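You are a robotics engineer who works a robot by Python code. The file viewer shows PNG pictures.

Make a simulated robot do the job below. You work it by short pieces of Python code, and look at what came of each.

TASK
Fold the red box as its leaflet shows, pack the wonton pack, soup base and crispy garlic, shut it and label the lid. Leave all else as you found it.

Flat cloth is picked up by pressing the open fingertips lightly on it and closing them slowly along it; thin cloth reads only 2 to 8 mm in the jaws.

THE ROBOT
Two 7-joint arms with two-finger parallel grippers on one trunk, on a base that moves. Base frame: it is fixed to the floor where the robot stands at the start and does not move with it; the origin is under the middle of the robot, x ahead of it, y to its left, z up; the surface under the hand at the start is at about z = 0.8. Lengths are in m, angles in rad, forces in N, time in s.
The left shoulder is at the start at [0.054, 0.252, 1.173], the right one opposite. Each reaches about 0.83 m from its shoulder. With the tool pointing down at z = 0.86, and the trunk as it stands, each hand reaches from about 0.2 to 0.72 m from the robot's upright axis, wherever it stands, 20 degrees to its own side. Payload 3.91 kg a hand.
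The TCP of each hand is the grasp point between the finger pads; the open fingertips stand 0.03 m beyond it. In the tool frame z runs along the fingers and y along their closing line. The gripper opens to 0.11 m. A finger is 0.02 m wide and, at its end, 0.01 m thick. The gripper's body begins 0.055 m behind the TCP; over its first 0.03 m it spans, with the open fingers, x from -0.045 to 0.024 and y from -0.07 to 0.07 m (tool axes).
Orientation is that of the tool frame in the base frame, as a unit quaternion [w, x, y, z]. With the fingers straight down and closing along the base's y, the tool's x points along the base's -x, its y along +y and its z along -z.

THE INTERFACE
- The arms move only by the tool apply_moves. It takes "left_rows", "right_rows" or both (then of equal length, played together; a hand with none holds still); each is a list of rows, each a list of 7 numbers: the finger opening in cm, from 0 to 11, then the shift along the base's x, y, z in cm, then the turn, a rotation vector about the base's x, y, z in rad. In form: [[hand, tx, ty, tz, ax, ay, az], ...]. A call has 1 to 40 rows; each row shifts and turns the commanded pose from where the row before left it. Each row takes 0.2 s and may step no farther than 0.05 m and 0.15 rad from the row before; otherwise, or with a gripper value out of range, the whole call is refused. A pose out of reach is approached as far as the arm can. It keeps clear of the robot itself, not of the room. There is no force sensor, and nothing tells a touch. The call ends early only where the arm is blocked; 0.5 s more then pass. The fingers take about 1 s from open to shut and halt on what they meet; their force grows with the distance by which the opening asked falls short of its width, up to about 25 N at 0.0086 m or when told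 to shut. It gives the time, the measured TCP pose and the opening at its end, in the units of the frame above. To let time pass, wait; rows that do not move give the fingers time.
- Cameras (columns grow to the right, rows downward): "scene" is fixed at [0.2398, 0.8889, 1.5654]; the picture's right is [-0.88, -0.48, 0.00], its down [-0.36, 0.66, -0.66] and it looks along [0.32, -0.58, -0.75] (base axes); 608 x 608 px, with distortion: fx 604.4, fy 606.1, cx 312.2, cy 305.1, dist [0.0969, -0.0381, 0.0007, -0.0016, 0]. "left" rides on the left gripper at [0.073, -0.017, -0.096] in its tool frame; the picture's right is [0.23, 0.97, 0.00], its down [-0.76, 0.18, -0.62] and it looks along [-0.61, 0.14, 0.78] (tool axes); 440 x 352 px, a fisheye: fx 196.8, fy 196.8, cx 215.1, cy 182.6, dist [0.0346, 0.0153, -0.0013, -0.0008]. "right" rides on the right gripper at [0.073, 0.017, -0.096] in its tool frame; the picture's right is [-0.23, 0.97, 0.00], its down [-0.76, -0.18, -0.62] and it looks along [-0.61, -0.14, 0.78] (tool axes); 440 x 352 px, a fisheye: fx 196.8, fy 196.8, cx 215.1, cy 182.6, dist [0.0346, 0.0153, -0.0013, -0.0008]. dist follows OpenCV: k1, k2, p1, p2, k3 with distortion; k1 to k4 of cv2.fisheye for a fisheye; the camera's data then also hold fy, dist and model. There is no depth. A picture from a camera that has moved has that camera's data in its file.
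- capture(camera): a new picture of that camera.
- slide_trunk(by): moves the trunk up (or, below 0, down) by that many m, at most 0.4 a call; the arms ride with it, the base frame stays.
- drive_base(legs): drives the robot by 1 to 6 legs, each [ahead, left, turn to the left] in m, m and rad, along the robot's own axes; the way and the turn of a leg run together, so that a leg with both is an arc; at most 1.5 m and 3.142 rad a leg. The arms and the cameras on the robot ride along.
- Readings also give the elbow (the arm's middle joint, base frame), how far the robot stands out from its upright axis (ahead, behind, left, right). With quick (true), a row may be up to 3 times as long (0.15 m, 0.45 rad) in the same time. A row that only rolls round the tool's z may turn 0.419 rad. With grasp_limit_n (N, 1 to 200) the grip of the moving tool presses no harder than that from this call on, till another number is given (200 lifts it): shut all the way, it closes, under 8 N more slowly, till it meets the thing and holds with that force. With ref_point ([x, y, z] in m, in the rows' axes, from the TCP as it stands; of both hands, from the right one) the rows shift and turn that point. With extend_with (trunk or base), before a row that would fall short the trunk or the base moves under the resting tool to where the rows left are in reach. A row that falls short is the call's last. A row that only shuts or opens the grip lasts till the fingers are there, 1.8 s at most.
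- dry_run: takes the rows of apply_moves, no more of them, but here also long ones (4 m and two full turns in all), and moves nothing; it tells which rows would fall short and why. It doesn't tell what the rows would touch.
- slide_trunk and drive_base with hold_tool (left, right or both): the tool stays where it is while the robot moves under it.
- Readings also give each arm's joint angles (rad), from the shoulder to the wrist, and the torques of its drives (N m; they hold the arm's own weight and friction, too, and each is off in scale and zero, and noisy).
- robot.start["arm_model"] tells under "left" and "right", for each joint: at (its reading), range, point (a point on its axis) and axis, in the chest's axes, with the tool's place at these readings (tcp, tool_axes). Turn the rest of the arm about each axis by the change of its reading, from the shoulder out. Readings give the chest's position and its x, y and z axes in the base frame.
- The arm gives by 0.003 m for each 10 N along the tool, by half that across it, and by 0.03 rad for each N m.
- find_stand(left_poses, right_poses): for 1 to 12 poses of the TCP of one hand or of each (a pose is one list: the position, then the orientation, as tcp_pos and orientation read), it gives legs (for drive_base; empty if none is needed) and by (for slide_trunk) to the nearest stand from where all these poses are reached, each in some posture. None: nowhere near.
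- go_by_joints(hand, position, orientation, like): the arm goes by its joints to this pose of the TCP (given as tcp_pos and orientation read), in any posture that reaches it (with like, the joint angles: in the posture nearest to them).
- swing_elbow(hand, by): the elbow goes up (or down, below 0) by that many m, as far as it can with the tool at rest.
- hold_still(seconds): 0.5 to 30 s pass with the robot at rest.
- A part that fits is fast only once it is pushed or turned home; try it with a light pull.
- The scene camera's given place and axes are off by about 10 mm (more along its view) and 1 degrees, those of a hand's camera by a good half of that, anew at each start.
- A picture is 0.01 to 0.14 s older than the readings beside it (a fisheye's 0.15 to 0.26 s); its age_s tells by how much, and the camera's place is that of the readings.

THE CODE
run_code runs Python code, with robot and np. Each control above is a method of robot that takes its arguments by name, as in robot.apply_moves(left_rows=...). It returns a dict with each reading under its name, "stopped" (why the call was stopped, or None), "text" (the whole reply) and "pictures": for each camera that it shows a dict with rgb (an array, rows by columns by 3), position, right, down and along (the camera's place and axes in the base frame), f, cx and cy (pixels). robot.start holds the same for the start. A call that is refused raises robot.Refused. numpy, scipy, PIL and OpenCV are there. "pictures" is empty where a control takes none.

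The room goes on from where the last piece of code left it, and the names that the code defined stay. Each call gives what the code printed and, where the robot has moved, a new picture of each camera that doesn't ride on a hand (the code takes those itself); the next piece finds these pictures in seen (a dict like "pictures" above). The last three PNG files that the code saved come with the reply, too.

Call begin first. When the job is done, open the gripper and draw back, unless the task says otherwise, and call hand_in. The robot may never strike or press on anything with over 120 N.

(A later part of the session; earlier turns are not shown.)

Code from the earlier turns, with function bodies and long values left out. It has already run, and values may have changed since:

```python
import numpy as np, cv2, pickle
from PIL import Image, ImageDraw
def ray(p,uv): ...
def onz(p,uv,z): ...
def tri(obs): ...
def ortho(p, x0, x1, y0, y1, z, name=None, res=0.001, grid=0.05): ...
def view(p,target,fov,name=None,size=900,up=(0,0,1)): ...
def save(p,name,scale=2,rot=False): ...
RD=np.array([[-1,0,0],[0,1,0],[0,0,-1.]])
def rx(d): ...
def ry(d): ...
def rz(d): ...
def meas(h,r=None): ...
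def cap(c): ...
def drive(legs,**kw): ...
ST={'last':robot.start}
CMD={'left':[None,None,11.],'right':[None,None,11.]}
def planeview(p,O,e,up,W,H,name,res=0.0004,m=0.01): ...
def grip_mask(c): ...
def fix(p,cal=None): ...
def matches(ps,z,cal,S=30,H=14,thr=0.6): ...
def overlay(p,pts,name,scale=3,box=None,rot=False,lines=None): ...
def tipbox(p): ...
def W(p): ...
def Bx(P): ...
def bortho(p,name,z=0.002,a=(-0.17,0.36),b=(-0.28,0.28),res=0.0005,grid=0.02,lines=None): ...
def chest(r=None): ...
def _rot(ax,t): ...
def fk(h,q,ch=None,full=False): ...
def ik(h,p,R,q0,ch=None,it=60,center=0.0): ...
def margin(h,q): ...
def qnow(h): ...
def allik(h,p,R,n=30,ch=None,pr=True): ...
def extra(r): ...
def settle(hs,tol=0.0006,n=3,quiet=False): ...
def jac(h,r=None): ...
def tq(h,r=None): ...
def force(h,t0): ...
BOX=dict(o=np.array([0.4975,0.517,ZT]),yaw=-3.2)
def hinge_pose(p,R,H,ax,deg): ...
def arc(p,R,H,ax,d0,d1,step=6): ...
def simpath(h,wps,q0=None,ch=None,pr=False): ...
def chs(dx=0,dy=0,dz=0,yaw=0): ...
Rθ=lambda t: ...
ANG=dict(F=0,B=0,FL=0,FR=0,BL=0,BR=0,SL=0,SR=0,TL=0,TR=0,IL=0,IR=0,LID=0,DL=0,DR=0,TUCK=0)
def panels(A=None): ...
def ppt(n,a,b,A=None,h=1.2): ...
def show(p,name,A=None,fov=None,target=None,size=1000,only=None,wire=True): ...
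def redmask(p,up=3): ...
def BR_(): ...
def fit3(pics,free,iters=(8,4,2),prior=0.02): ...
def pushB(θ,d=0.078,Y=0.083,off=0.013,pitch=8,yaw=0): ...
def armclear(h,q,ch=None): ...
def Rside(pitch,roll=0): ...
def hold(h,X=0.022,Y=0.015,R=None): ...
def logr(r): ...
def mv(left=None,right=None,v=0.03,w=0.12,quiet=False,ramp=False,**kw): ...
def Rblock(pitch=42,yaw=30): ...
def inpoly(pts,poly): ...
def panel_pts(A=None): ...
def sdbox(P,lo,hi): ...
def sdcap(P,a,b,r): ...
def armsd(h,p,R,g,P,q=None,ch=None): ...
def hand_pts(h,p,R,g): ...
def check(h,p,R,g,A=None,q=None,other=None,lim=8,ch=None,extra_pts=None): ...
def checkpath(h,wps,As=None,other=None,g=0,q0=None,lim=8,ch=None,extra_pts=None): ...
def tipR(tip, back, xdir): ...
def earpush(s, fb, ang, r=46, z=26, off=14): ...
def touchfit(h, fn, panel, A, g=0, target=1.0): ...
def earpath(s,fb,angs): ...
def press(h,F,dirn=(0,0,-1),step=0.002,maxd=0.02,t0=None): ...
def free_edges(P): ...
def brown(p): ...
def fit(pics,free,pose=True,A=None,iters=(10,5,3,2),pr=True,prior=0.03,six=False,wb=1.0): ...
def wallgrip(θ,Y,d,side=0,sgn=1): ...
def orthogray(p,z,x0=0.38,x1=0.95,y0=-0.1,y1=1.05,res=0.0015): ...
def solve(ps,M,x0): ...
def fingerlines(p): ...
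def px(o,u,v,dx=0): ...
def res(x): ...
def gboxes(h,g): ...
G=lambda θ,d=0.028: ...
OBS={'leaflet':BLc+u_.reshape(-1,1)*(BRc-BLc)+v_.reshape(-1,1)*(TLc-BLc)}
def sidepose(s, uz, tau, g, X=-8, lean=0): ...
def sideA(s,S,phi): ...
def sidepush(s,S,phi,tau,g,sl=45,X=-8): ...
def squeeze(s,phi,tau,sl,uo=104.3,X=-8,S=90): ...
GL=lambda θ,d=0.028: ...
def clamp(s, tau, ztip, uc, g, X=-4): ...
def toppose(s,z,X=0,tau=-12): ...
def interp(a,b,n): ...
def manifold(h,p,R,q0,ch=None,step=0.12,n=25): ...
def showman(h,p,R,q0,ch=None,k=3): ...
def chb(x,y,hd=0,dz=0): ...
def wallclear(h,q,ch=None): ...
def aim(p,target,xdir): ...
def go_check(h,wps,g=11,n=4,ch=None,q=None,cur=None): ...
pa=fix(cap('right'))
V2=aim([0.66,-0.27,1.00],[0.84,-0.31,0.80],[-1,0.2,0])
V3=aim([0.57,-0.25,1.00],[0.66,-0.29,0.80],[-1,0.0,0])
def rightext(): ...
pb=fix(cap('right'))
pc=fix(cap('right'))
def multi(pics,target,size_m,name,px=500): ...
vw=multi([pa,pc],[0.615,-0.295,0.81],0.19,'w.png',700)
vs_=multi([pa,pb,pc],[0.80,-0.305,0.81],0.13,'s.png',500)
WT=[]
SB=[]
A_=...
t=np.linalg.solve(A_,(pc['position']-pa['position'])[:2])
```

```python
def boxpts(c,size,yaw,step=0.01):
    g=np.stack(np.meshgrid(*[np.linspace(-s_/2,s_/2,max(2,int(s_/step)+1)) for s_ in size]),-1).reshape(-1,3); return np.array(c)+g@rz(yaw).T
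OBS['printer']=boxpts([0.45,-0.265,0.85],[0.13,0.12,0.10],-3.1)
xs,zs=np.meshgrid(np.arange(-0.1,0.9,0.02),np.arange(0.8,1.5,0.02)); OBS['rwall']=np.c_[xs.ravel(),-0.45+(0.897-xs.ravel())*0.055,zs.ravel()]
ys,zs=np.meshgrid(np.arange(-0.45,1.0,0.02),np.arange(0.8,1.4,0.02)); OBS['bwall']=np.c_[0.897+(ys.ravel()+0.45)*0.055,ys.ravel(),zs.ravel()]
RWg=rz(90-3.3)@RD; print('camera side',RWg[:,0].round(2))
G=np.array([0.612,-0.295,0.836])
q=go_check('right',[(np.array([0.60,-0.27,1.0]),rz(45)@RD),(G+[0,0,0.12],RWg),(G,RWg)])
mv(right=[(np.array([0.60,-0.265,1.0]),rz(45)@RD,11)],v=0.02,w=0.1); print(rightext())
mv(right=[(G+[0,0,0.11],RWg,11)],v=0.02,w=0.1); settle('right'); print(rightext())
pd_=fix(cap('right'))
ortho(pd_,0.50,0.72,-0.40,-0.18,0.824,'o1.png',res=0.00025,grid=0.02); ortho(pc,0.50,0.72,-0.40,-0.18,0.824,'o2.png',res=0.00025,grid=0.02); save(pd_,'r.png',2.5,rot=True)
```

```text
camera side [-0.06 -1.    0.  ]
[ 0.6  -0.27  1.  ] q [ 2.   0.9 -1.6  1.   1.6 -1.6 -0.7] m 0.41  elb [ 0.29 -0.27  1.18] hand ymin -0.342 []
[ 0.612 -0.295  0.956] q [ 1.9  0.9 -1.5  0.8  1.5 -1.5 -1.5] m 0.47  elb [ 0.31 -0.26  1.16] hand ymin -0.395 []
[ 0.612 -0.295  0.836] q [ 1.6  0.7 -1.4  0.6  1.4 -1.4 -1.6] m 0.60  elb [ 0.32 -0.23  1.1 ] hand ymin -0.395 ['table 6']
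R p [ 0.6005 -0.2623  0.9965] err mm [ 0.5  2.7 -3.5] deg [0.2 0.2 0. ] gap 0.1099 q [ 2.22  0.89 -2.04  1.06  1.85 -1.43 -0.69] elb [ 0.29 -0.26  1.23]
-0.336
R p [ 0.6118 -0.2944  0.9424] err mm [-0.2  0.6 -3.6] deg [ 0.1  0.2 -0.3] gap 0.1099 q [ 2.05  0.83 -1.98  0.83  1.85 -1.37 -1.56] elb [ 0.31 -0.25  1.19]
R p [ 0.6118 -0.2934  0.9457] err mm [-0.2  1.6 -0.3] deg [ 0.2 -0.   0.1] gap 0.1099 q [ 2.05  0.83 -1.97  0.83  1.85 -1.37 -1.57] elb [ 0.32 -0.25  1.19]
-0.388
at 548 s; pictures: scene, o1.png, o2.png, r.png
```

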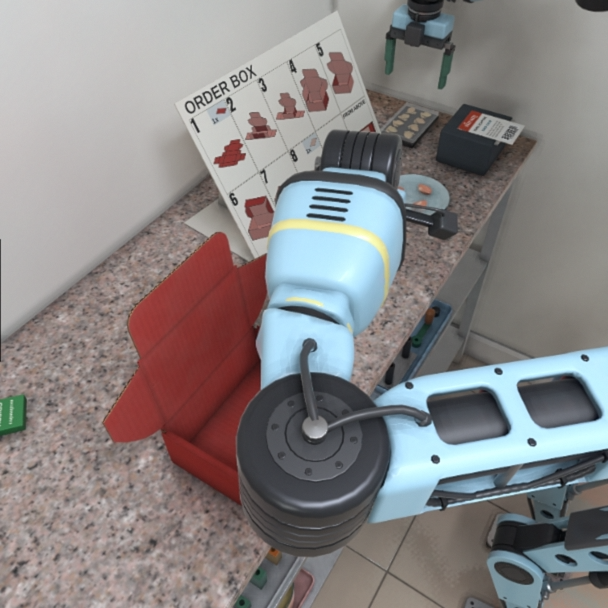

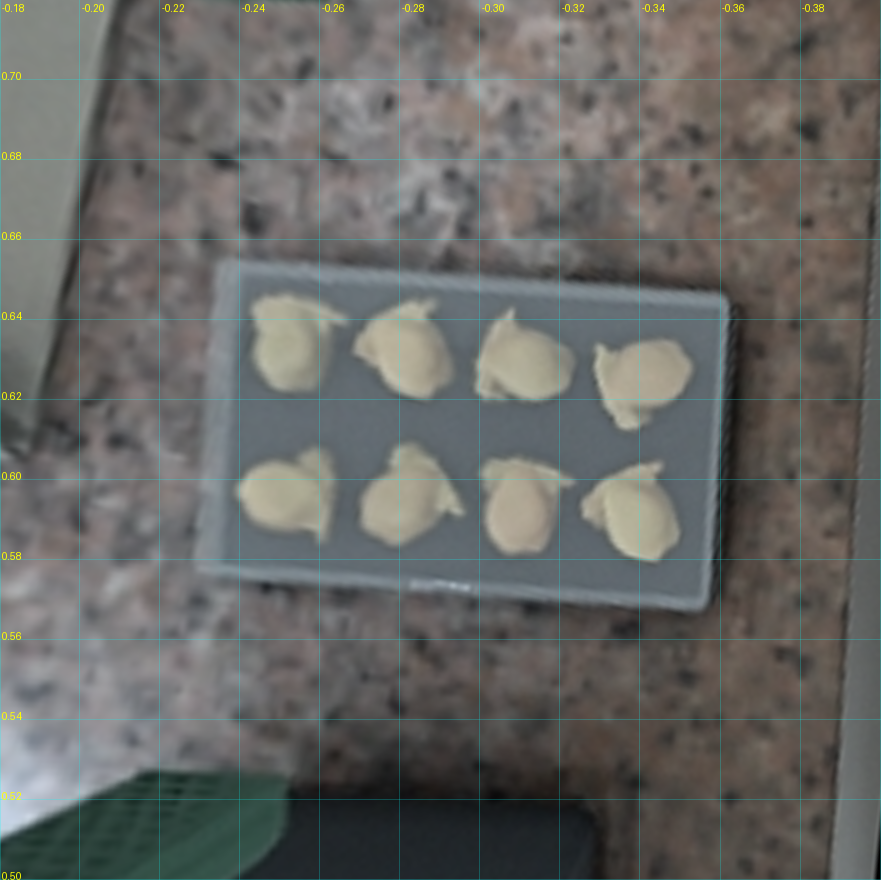

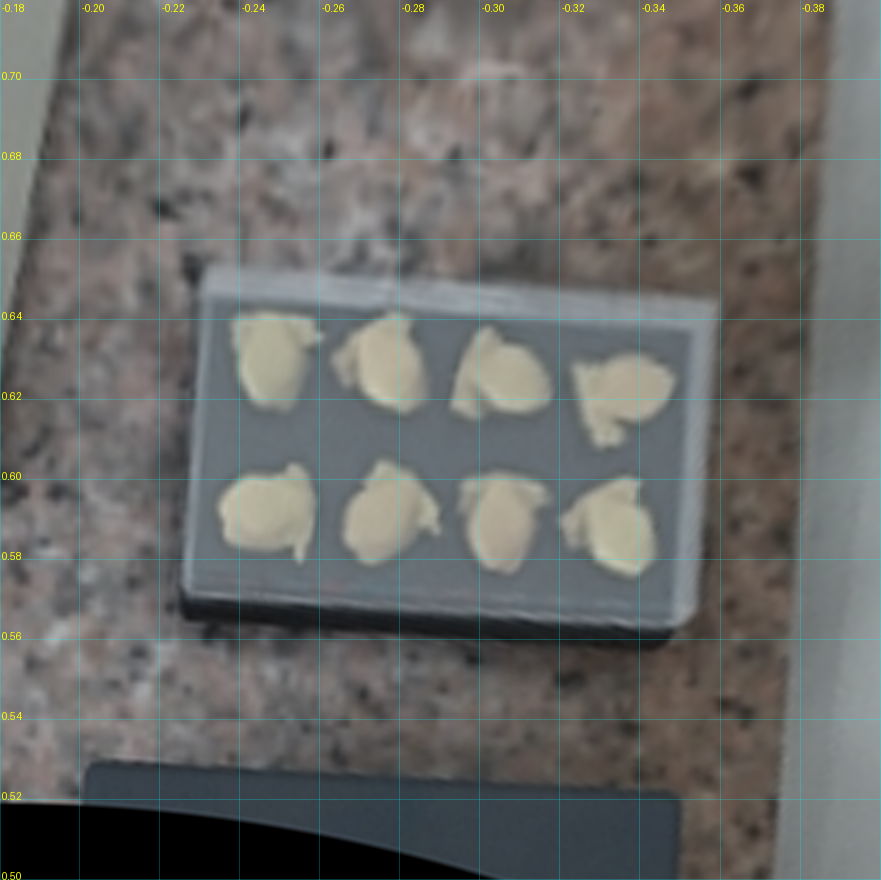

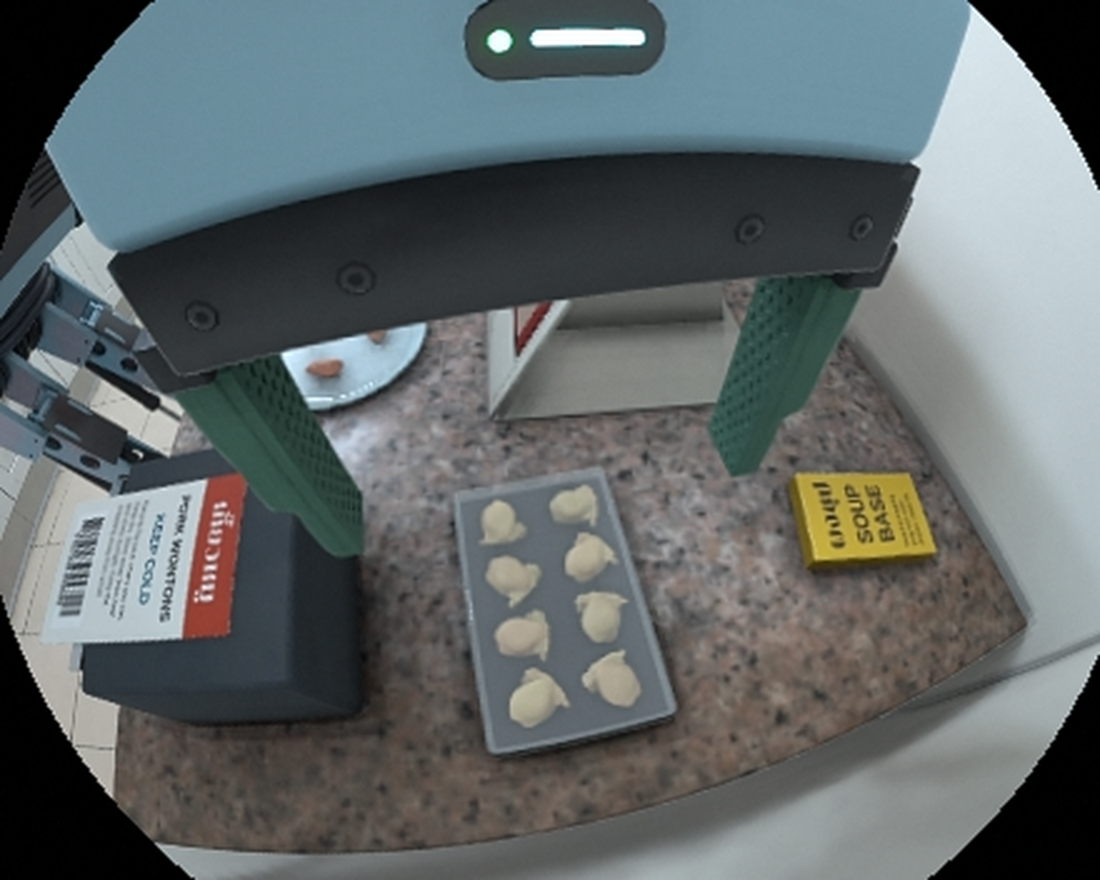

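```python
RWg=rz(90-4.3)@RD; G=np.array([0.611,-0.294,0.836])
mv(right=[(G+[0,0,0.03],RWg,11)],v=0.02,quiet=True); settle('right',quiet=True)
mv(right=[(G,RWg,11)],v=0.01,quiet=True); settle('right')
mv(right=(None,None,0,1),grasp_limit_n=15); mv(right=(None,None,0,3))
t1=tq('right')
mv(right=(G+[0,0,0.03],None),v=0.008); print(force('right',t1).round(1))
mv(right=(G+[0,0,0.14],None),v=0.02)
pe_=fix(cap('right')); save(pe_,'r.png',2.5,rot=True)
```

```text
R p [ 0.6091 -0.2941  0.8358] err mm [-1.9 -0.1 -0.2] deg [ 0.2  0.1 -0.3] gap 0.1099 q [ 1.82  0.75 -1.94  0.68  1.89 -1.2  -1.62] elb [ 0.33 -0.23  1.13]
R p [ 0.6092 -0.294   0.8358] err mm [-1.8  0.  -0.2] deg [ 0.3  0.2 -0.3] gap 0.0846 q [ 1.82  0.75 -1.94  0.68  1.89 -1.2  -1.62] elb [ 0.33 -0.23  1.13]
R p [ 0.6092 -0.2939  0.8358] err mm [-1.8  0.1 -0.2] deg [ 0.3  0.2 -0.3] gap 0.0846 q [ 1.82  0.75 -1.94  0.68  1.89 -1.2  -1.62] elb [ 0.33 -0.23  1.13]
R p [ 0.6111 -0.2928  0.866 ] err mm [ 0.1  1.2 -0. ] deg [ 0.3  0.2 -0.3] gap 0.0846 q [ 1.92  0.79 -2.01  0.76  1.91 -1.23 -1.58] elb [ 0.32 -0.24  1.15]
[-2.8 -0.8  1.4]
R p [ 0.6115 -0.2947  0.9759] err mm [ 0.5 -0.7 -0.1] deg [ 0.3  0.2 -0.3] gap 0.0846 q [ 2.14  0.84 -2.01  0.86  1.87 -1.42 -1.54] elb [ 0.31 -0.25  1.21]
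at 559 s; pictures: scene, r.png
```

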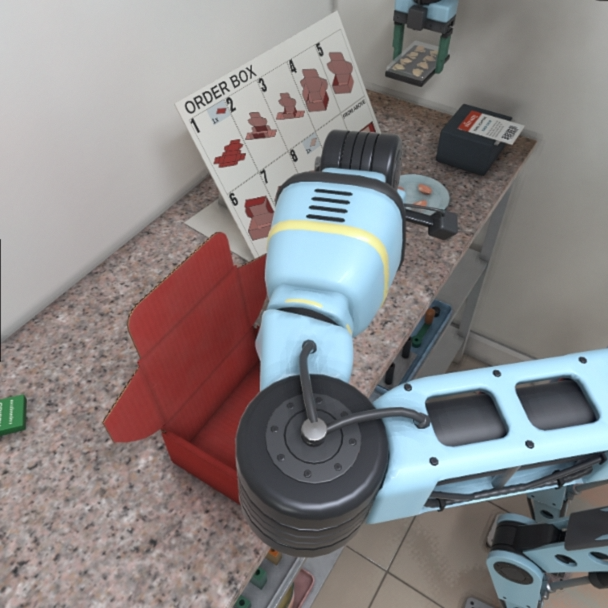

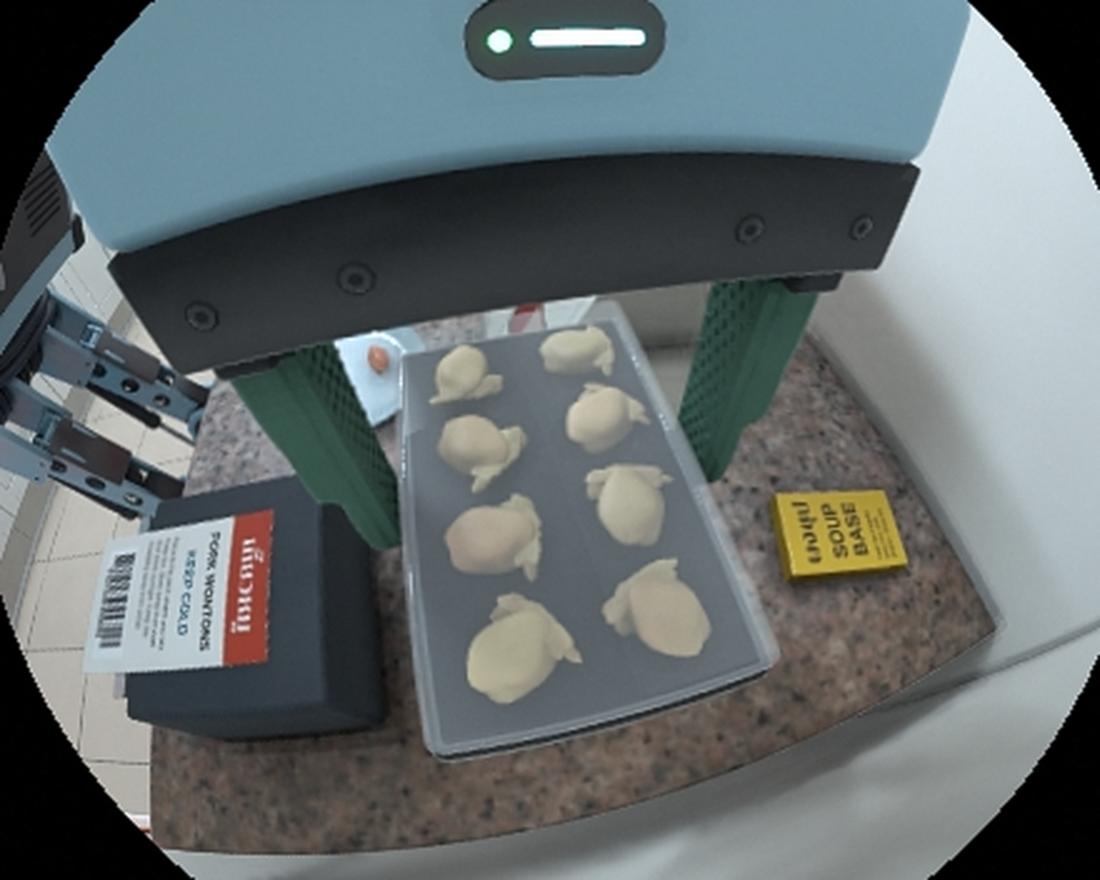

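```python
ANG.update(SL=90,SR=90,LID=0.5,B=85.5)
mv(right=(np.array([0.565,-0.285,0.985]),None),left=(CMD['left'][0]+[0,0.10,0],None),v=0.015); print(rightext())
drive([[0,0.30,0]])
Rb=BR_()@rz(90)@RD
Pa=W([-0.012,0,0.17]); Pb=W([-0.004,0,0.039])
go_check('right',[(np.array([0.49,0.10,0.985]),Rb),(np.array([0.49,0.35,0.985]),Rb),(Pa,Rb),(W([-0.006,0,0.09]),Rb),(Pb,Rb)],g=8.5)
```

```text
L p [0.4197 0.4697 1.0284] err mm [-2.1 -1.2 -0.1] deg [0. 0. 0.] gap 0.1097 q [ 2.    1.14 -1.49  2.2   1.78 -1.42  1.06] elb [0.25 0.77 1.18]
R p [ 0.5646 -0.2848  0.9854] err mm [-0.4  0.2  0.4] deg [ 0.2  0.2 -0.3] gap 0.0846 q [ 2.26  1.02 -2.07  1.21  1.81 -1.4  -1.38] elb [ 0.26 -0.29  1.22]
-0.379
None [0.0244, 0.5299, -0.013] [0.608, 0.28, 0.61, 0.61]
L p [0.4241 0.7653 1.0271] err mm [0. 0. 0.] deg [0. 0. 0.] gap 0.1097 q [ 2.    1.14 -1.49  2.2   1.78 -1.42  1.06] elb [0.25 1.07 1.18]
R p [0.5702 0.0131 0.9846] err mm [0. 0. 0.] deg [0. 0. 0.] gap 0.0846 q [ 2.26  1.02 -2.07  1.21  1.81 -1.4  -1.38] elb [0.27 0.   1.22]
[0.49  0.1   0.985] q [ 2.   1.2 -1.6  1.8  1.6 -1.6 -1. ] m 0.44  elb [ 0.21 -0.03  1.18] hand ymin 0.000 []
[0.49  0.35  0.985] q [ 2.   0.7 -1.6  1.9  1.6 -1.5 -0.3] m 0.46  elb [0.35 0.08 1.18] hand ymin 0.250 []
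[0.503 0.522 0.97 ] q [ 2.   0.2 -1.7  1.6  1.6 -1.5 -0.1] m 0.52  elb [0.41 0.23 1.18] hand ymin 0.423 []
[0.509 0.522 0.89 ] q [ 1.8  0.2 -1.7  1.5  1.4 -1.4 -0.2] m 0.59  elb [0.41 0.24 1.13] hand ymin 0.422 ['F/tip+ 11', 'LID/body 12']
[0.511 0.522 0.839] q [ 1.7  0.2 -1.7  1.5  1.3 -1.4 -0.2] m 0.59  elb [0.4  0.24 1.09] hand ymin 0.422 ['base/tip+ 8', 'base/tip- 8', 'F/tip+ 10', 'F/fin+ 8', 'LID/body 6', 'table 9']
at 563 s; pictures: scene
```

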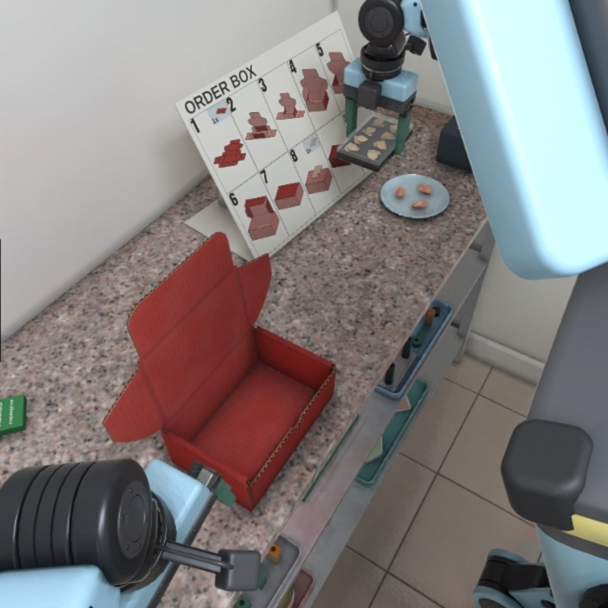

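```python
mv(right=[(np.array([0.49,0.10,0.985]),Rb),(np.array([0.49,0.35,0.985]),Rb),(W([-0.008,0,0.135]),Rb)],v=0.025); settle('right')
ps=fix(cap('scene')); pl=fix(cap('left')); pr_=fix(cap('right'))
fit([ps,pl,pr_],['F','B','LID'])
show(ps,'s.png',wire=True);show(pl,'l.png',wire=True); show(pr_,'r.png',wire=True)
```

```text
R p [0.5089 0.5217 0.937 ] err mm [ 1.5 -0.5  2. ] deg [-0.1  0.1 -0.2] gap 0.0846 q [ 2.14  0.16 -1.94  1.56  1.76 -1.24 -0.18] elb [0.41 0.24 1.22]
R p [0.5085 0.5231 0.9346] err mm [ 1.1  0.9 -0.4] deg [-0.  -0.  -0.2] gap 0.0846 q [ 2.14  0.16 -1.94  1.56  1.75 -1.24 -0.18] elb [0.41 0.25 1.23]
box [0.5159 0.5196 0.8   ] -3.95  {'F': 86.5, 'B': 86.5, 'LID': -0.3} n [224, 203, 71] [265, 38, 231] med px 0.68
at 570 s; pictures: scene, s.png, l.png, r.png
```

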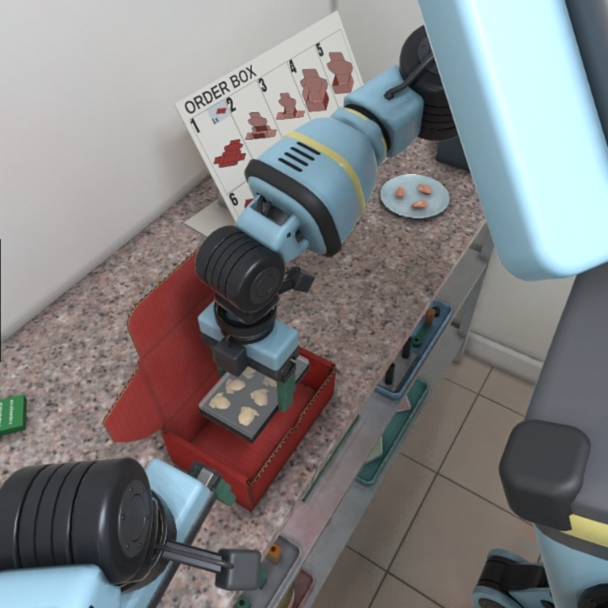

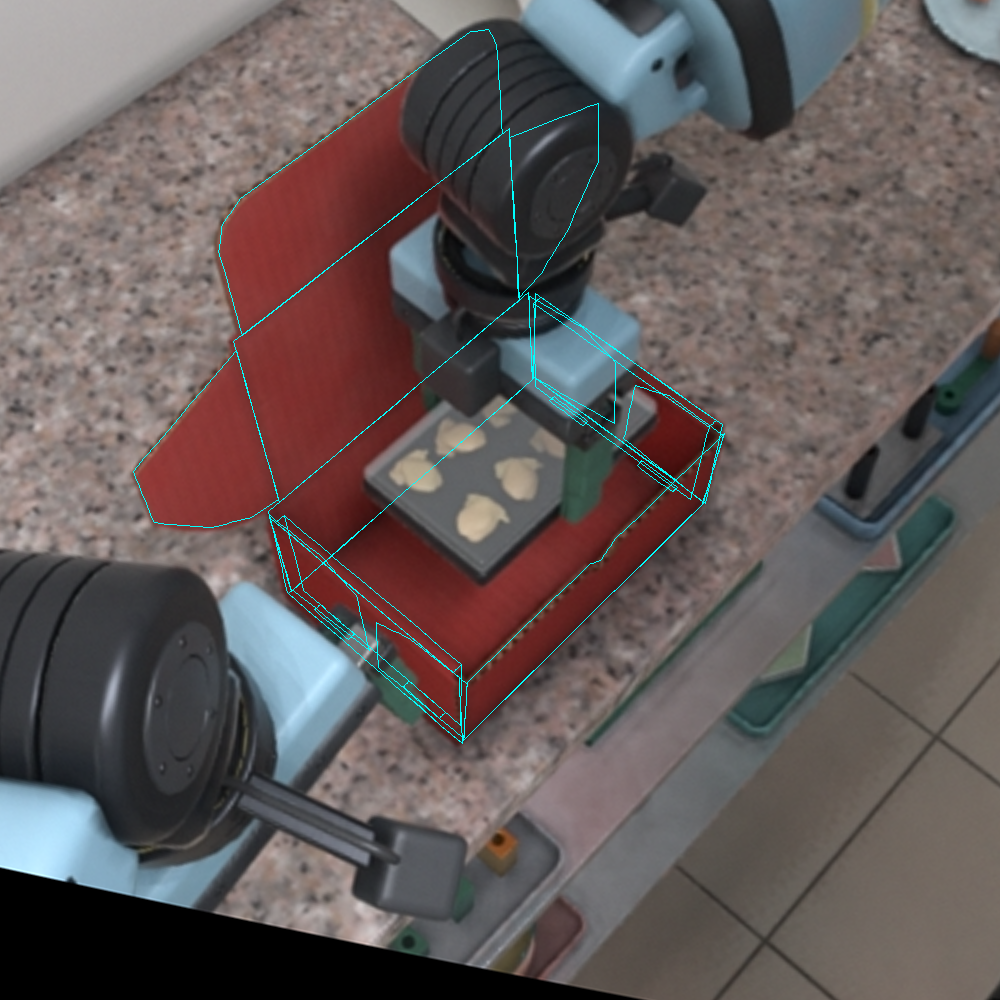

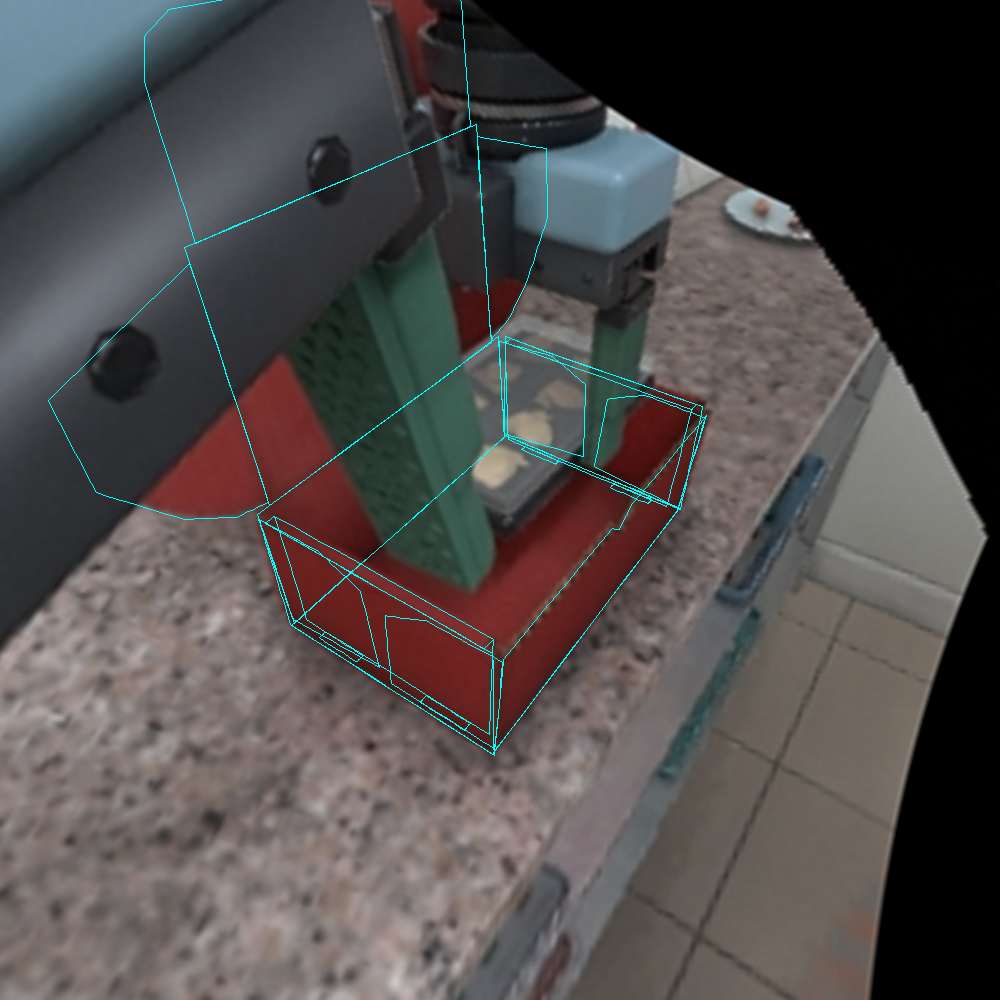

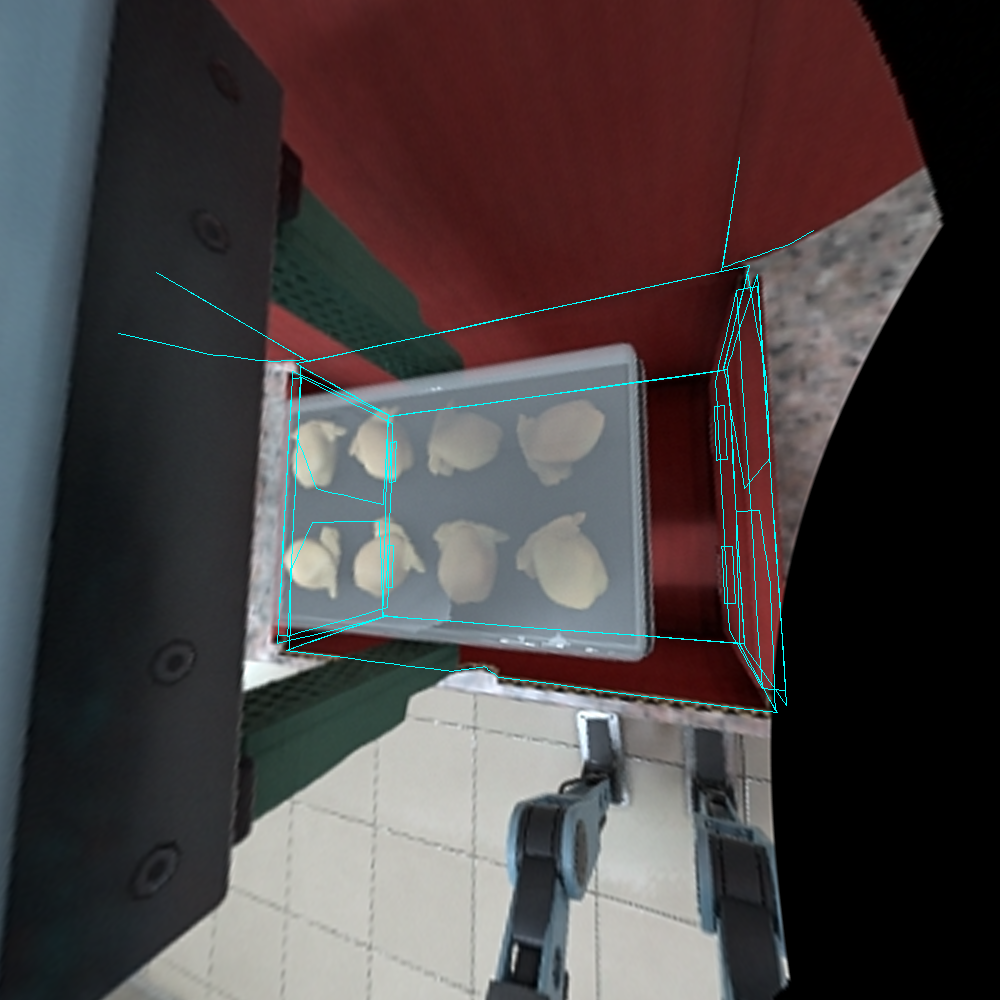

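```python
BOX['o']=np.array([0.5156,0.5206,0.8]); BOX['yaw']=-4.1; Rb=BR_()@rz(90)@RD
mv(right=[(W([-0.004,0,0.085]),Rb)],v=0.012,quiet=True); settle('right')
t1=tq('right')
mv(right=[(W([-0.002,0,0.048]),Rb)],v=0.008); print(force('right',t1).round(1)); t1=tq('right')
for z in (0.043,0.040,0.038,0.036,0.034):
    mv(right=[(W([-0.002,0,z]),Rb)],v=0.003,quiet=True); f=force('right',t1); print(z,meas('right')[0].round(4),f.round(1))
    if f[2]>3: break
mv(right=(None,None,9.2,4)); 
pr_=fix(cap('right')); show(pr_,'r0.png',wire=False)
mv(right=[(W([-0.003,0,0.08]),Rb),(W([-0.010,0,0.16]),Rb)],v=0.01); mv(right=(None,None,11,2),quiet=True)
ps=fix(cap('scene')); pr_=fix(cap('right'))
fit([ps,pr_],['F','B','LID'])
show(ps,'s.png',wire=False); show(pr_,'r.png',wire=True)
```

```text
R p [0.5117 0.5212 0.8873] err mm [0.1 0.3 2.3] deg [ 0.2 -0.  -0.4] gap 0.0846 q [ 2.05  0.14 -1.99  1.5   1.69 -1.17 -0.19] elb [0.41 0.25 1.19]
R p [0.5154 0.5209 0.8492] err mm [1.8 0.2 1.2] deg [ 0.2 -0.  -0.2] gap 0.0846 q [ 1.99  0.11 -2.03  1.44  1.66 -1.12 -0.2 ] elb [0.41 0.26 1.17]
[ 0.1 -0.6 -0.5]
0.043 [0.5138 0.5205 0.8454] [ 1.3  1.9 -1.9]
0.04 [0.5133 0.5217 0.8407] [ 0.7 -0.  -0.6]
0.038 [0.5142 0.5221 0.8406] [-0.3 -0.6  1.4]
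0.036 [0.5143 0.5223 0.8402] [0.2 0.1 2.3]
0.034 [0.5142 0.5222 0.8402] [-0.6 -1.7  6.1]
R p [0.5146 0.5214 0.8373] err mm [1.  0.7 3.3] deg [ 0.2  0.1 -0.2] gap 0.0915 q [ 1.96  0.11 -2.04  1.43  1.64 -1.1  -0.2 ] elb [0.41 0.26 1.16]
R p [0.5061 0.5213 0.9635] err mm [ 0.5 -0.   3.5] deg [ 0.2  0.1 -0.2] gap 0.0915 q [ 2.18  0.18 -1.91  1.58  1.79 -1.27 -0.18] elb [0.4  0.24 1.24]
box [0.5158 0.5212 0.8   ] -4.12  {'F': 85.8, 'B': 88.4, 'LID': -3.0} n [218, 138] [204, 242] med px 0.72
at 582 s; pictures: scene, r0.png, s.png, r.png
```

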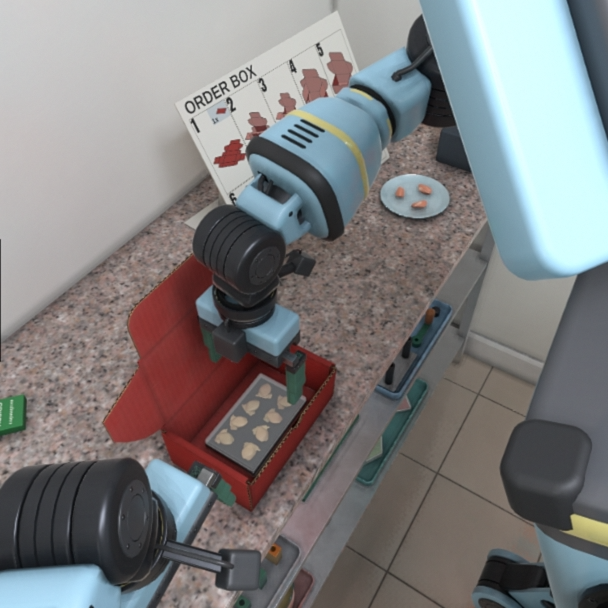

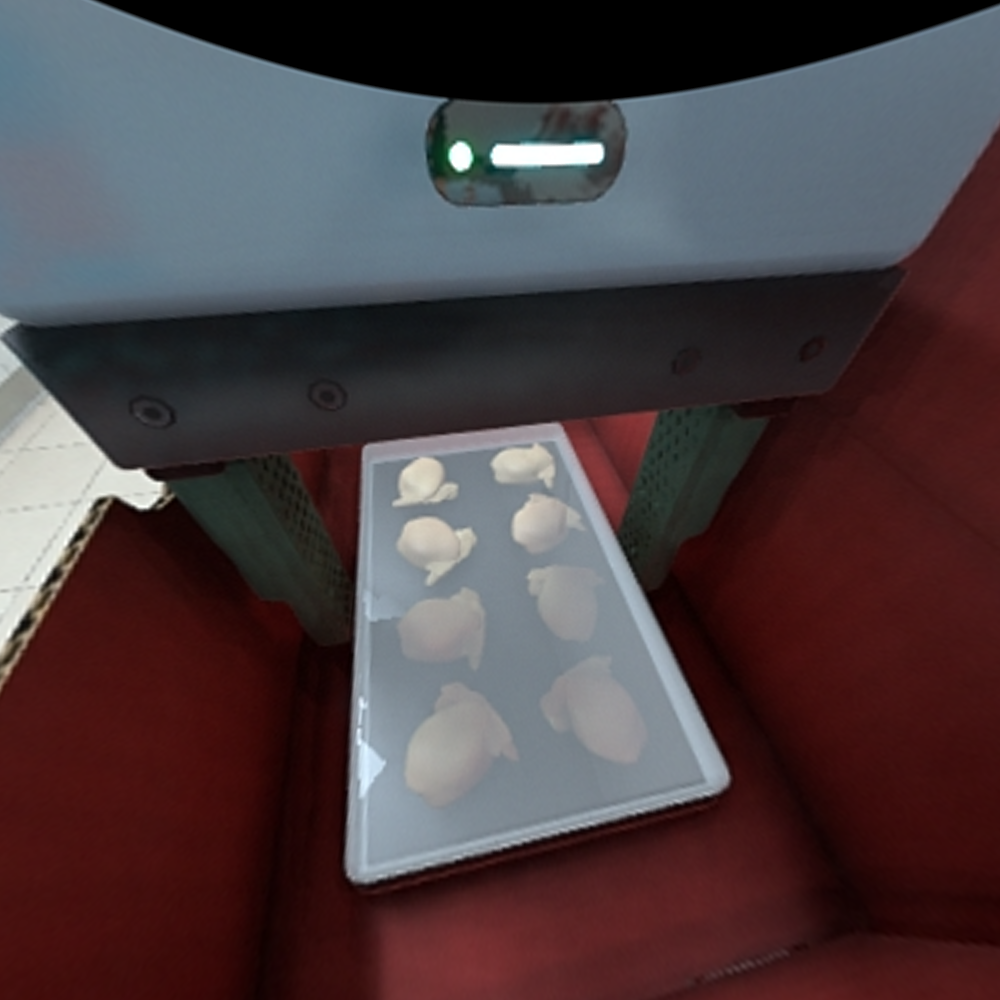

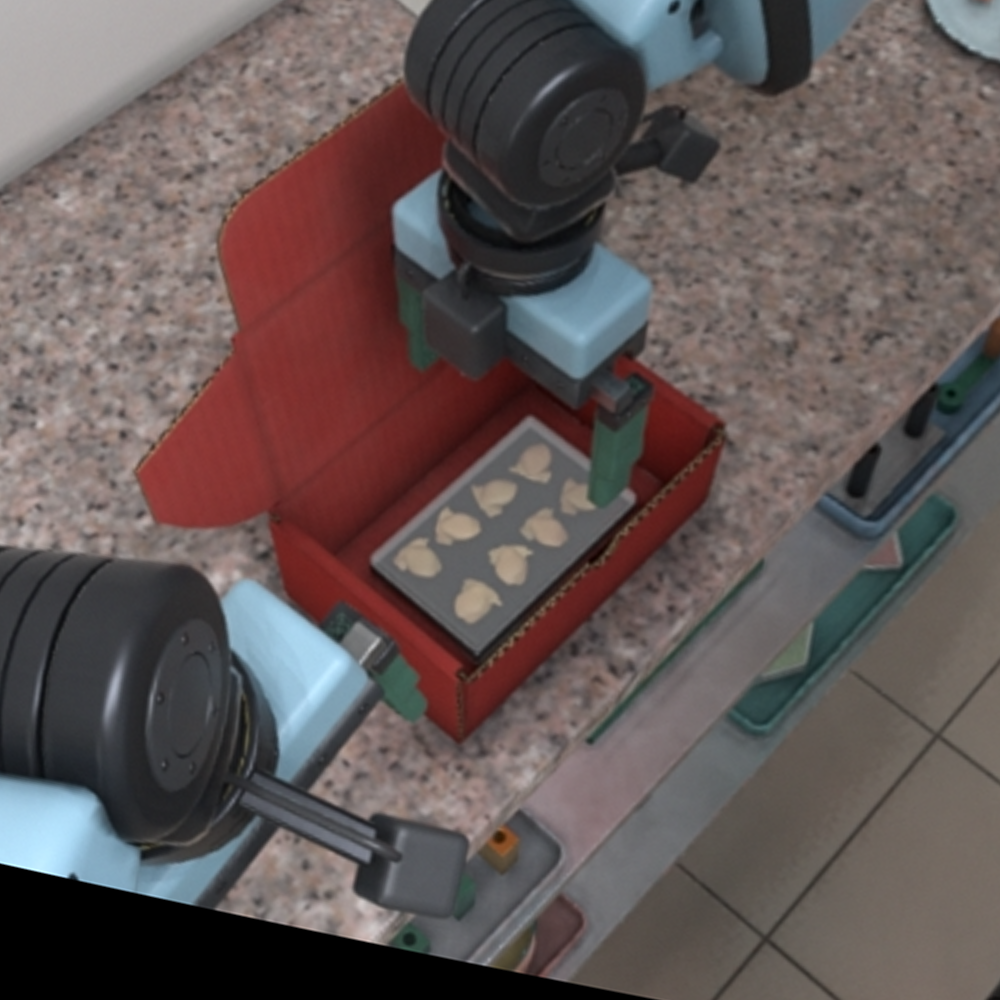

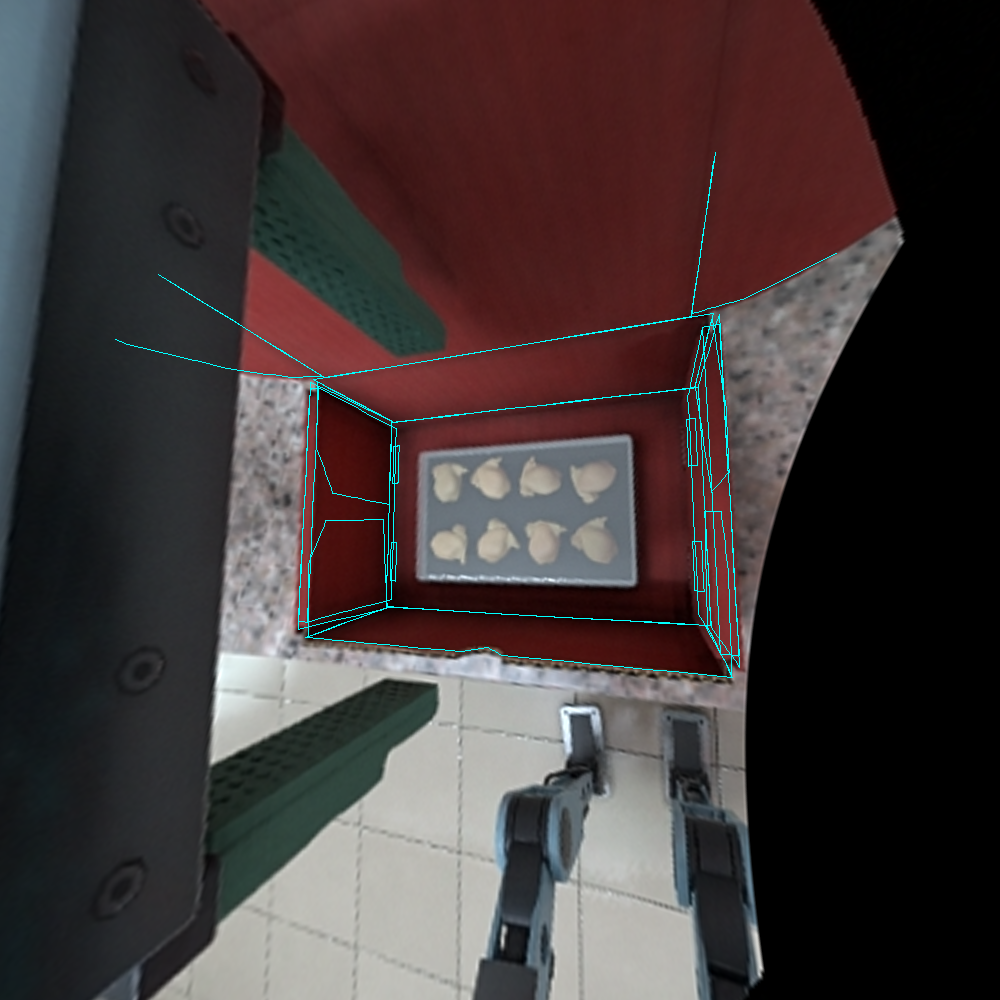

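```python
ANG.update(B=85.8,LID=0); 
v_=show(pr_,'r.png',wire=False); 
import os; os.remove('r.png')
print('feet',onz(v_,(580,706),0.02).round(3),onz(v_,(685,712),0.02).round(3), ST['last']['robot x, y, heading'])
def packgrip(c,yaw,tilt,ztip):
    R=rz(yaw)@ry(-tilt)@RD; tip=np.array([c[0],c[1],ztip]); return tip-0.03*R[:,2],R
for tilt in (28,35):
  SG=packgrip((0.800,-0.307),-19,tilt,0.8+0.002+0.01*np.sin(np.radians(tilt))); print(tilt,SG[0].round(3),SG[1][:,2].round(2))
  for bxy in ((0.024,0.14),(0.024,0.08),(0.05,0.14)):
    ch=chb(*bxy); q,e_,a_=ik('right',SG[0],SG[1],np.array([1.8,.5,-1.7,.8,1.5,-1,0.8]),ch,center=0.1); print(bxy,q.round(2),'err %.4f'%e_,fk('right',q,ch,True)[2][3].round(2),check('right',SG[0],SG[1],9,None,q,None,25,ch,OBS))
```

```text
feet [0.124 0.647 0.02 ] [0.123 0.419 0.02 ] [0.0244, 0.5297, -0.013]
28 [ 0.787 -0.302  0.833] [ 0.44 -0.15 -0.88]
(0.024, 0.14) [ 1.67  0.29 -1.67  0.08  1.68 -0.81  0.16] err 0.0343 [ 0.39 -0.18  1.08] ['table 2']
(0.024, 0.08) [ 1.68  0.22 -1.61  0.13  1.49 -0.82  0.32] err 0.0161 [ 0.4  -0.21  1.08] ['table 2']
(0.05, 0.14) [ 1.66  0.38 -1.38  0.28  1.28 -0.84  0.28] err 0.0001 [ 0.41 -0.21  1.08] ['table 2']
35 [ 0.784 -0.301  0.832] [ 0.54 -0.19 -0.82]
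(0.024, 0.14) [ 1.65  0.38 -1.51  0.28  1.33 -0.69  0.36] err 0.0077 [ 0.38 -0.21  1.08] ['table 2']
(0.024, 0.08) [ 1.68  0.37 -1.62  0.47  1.22 -0.73  0.64] err 0.0000 [ 0.39 -0.27  1.08] ['table 2']
(0.05, 0.14) [ 1.67  0.57 -1.63  0.67  1.2  -0.71  0.66] err 0.0000 [ 0.39 -0.27  1.09] ['table 2']
at 582 s; pictures: none, as the robot has not moved
```

```python
bx,by,_=ST['last']['robot x, y, heading']
mv(right=[(CMD['right'][0]+[-0.03,0,0.06],None),(np.array([bx+0.45,by-0.19,1.03]),rx(10)@ry(-10)@RD,11)],left=[(np.array([bx+0.35,by+0.2,1.05]),None)],v=0.03)
drive([[0,-0.30,0]]); print(rightext())
SG=packgrip((0.800,-0.307),-19,28,0.8+0.0025+0.01*np.sin(np.radians(28)))
Vh=(np.array([0.56,-0.16,1.04]),rz(-19)@ry(-35)@RD); Vi=(np.array([0.64,-0.265,0.99]),SG[1])
go_check('right',[Vh,Vi])
mv(right=[Vh,Vi],v=0.025); print(rightext())
ch=chb(0.09,0.19); go_check('right',[(SG[0]-0.1*SG[1][:,2]+[0,0,0.02],SG[1]),SG],ch=ch,g=9,cur=(Vi[0]+[0.066,-0.04,0],Vi[1]))
```

```text
L p [0.3713 0.7288 1.0514] err mm [-3.1 -0.9  1.4] deg [ 0.1 -0.1  0. ] gap 0.1097 q [ 2.07  1.11 -1.47  2.38  1.83 -1.42  1.28] elb [0.26 1.07 1.2 ]
R p [0.4714 0.3388 1.0324] err mm [-3.  -0.9  2.4] deg [ 0.  -0.2 -0.1] gap 0.1095 q [ 2.48  0.84 -2.04  2.12  1.71 -1.11  1.21] elb [0.29 0.04 1.28]
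None [0.0257, 0.2322, -0.007] [0.482, 0.28, 0.602, 0.556]
L p [0.3679 0.4296 1.0508] err mm [0. 0. 0.] deg [0. 0. 0.] gap 0.1097 q [ 2.07  1.11 -1.47  2.38  1.83 -1.42  1.28] elb [0.25 0.77 1.2 ]
R p [0.4689 0.0416 1.0335] err mm [0. 0. 0.] deg [0. 0. 0.] gap 0.1095 q [ 2.48  0.84 -2.04  2.12  1.71 -1.11  1.21] elb [ 0.29 -0.25  1.28]
-0.324
[ 0.56 -0.16  1.04] q [ 2.   1.2 -1.5  2.   1.  -1.4  1.2] m 0.51  elb [ 0.22 -0.32  1.18] hand ymin -0.230 []
[ 0.64  -0.265  0.99 ] q [ 1.8  1.1 -1.4  1.4  1.2 -1.2  0.7] m 0.78  elb [ 0.25 -0.3   1.15] hand ymin -0.334 []
R p [ 0.6406 -0.2632  0.9918] err mm [0.6 1.8 1.8] deg [-0.2 -0.2  0.1] gap 0.1095 q [ 2.29  1.02 -2.13  1.41  1.43 -0.96  0.79] elb [ 0.26 -0.29  1.22]
-0.363
[ 0.742 -0.287  0.942] q [ 1.8  0.9 -1.5  1.2  1.2 -1.1  0.7] m 0.91  elb [ 0.36 -0.32  1.14] hand ymin -0.353 []
[ 0.787 -0.302  0.834] q [ 1.6  0.6 -1.3  0.7  1.1 -0.9  0.4] m 0.62  elb [ 0.4  -0.24  1.08] hand ymin -0.368 ['table 2']
at 593 s; pictures: scene
```

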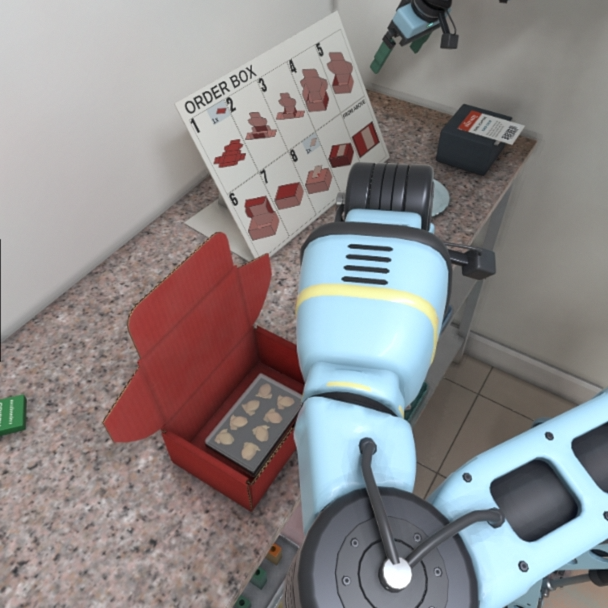

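```python
ch=chb(0.09,0.20); q=qnow('right')
cur=(Vi[0]+[0.065,-0.032,0],Vi[1]); PRE=(SG[0]-0.09*SG[1][:,2],SG[1])
for p,R in [cur]+interp(cur,PRE,2)+interp(PRE,SG,2):
    q,e_,a_=ik('right',p,R,q,ch,center=0.1); print(p.round(3),round(e_,4),q.round(1),check('right',p,R,9,None,q,None,45,ch,OBS))
mv(right=(None,None,9,2),quiet=True)
drive([[0.065,-0.032,0]]); print(rightext())
mv(right=PRE,v=0.015); settle('right'); print(rightext())
pf=fix(cap('right')); ortho(pf,0.73,0.88,-0.38,-0.23,0.813,'o1.png',res=0.0002,grid=0.02); ortho(pd_,0.73,0.88,-0.38,-0.23,0.813,'o2.png',res=0.0002,grid=0.02);save(pf,'r.png',2.5,rot=True)
```

```text
[ 0.705 -0.297  0.99 ] 0.0 [ 2.1  1.1 -1.8  1.4  1.3 -1.1  0.8] ['leaflet/body 39', 'rwall/fore 34']
[ 0.726 -0.293  0.952] 0.0 [ 1.9  1.  -1.7  1.3  1.3 -1.   0.7] ['leaflet/fin+ 37', 'leaflet/body 23']
[ 0.747 -0.289  0.913] 0.0 [ 1.8  0.9 -1.6  1.1  1.2 -1.   0.7] ['leaflet/body 12']
[ 0.767 -0.296  0.873] 0.0 [ 1.7  0.8 -1.5  0.9  1.2 -0.9  0.6] ['leaflet/body 29', 'leaflet/flange 44', 'leaflet/cam 41', 'leaflet/wrist 35', 'table 42']
[ 0.787 -0.302  0.834] 0.0 [ 1.6  0.6 -1.4  0.6  1.3 -0.9  0.4] ['leaflet/cam 42', 'leaflet/wrist 30', 'table 2']
None [0.0885, 0.1945, -0.012] [0.66, 0.28, 0.602, 0.595]
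L p [0.4328 0.398  1.0504] err mm [0. 0. 0.] deg [0. 0. 0.] gap 0.1097 q [ 2.07  1.11 -1.48  2.38  1.82 -1.41  1.28] elb [0.32 0.73 1.2 ]
R p [ 0.7059 -0.295   0.9917] err mm [0. 0. 0.] deg [0. 0. 0.] gap 0.0896 q [ 2.29  1.02 -2.13  1.41  1.43 -0.96  0.79] elb [ 0.33 -0.33  1.23]
-0.4
R p [ 0.7451 -0.2888  0.9118] err mm [-1.6 -0.1 -1.3] deg [-0.3 -0.1  0.1] gap 0.0896 q [ 2.05  0.86 -2.1   1.15  1.48 -0.79  0.75] elb [ 0.37 -0.29  1.19]
R p [ 0.7477 -0.2892  0.9151] err mm [ 1.  -0.5  2. ] deg [-0.3 -0.1  0.1] gap 0.0896 q [ 2.05  0.85 -2.1   1.14  1.48 -0.79  0.74] elb [ 0.38 -0.29  1.19]
-0.366
at 599 s; pictures: scene, o1.png, o2.png, r.png
```

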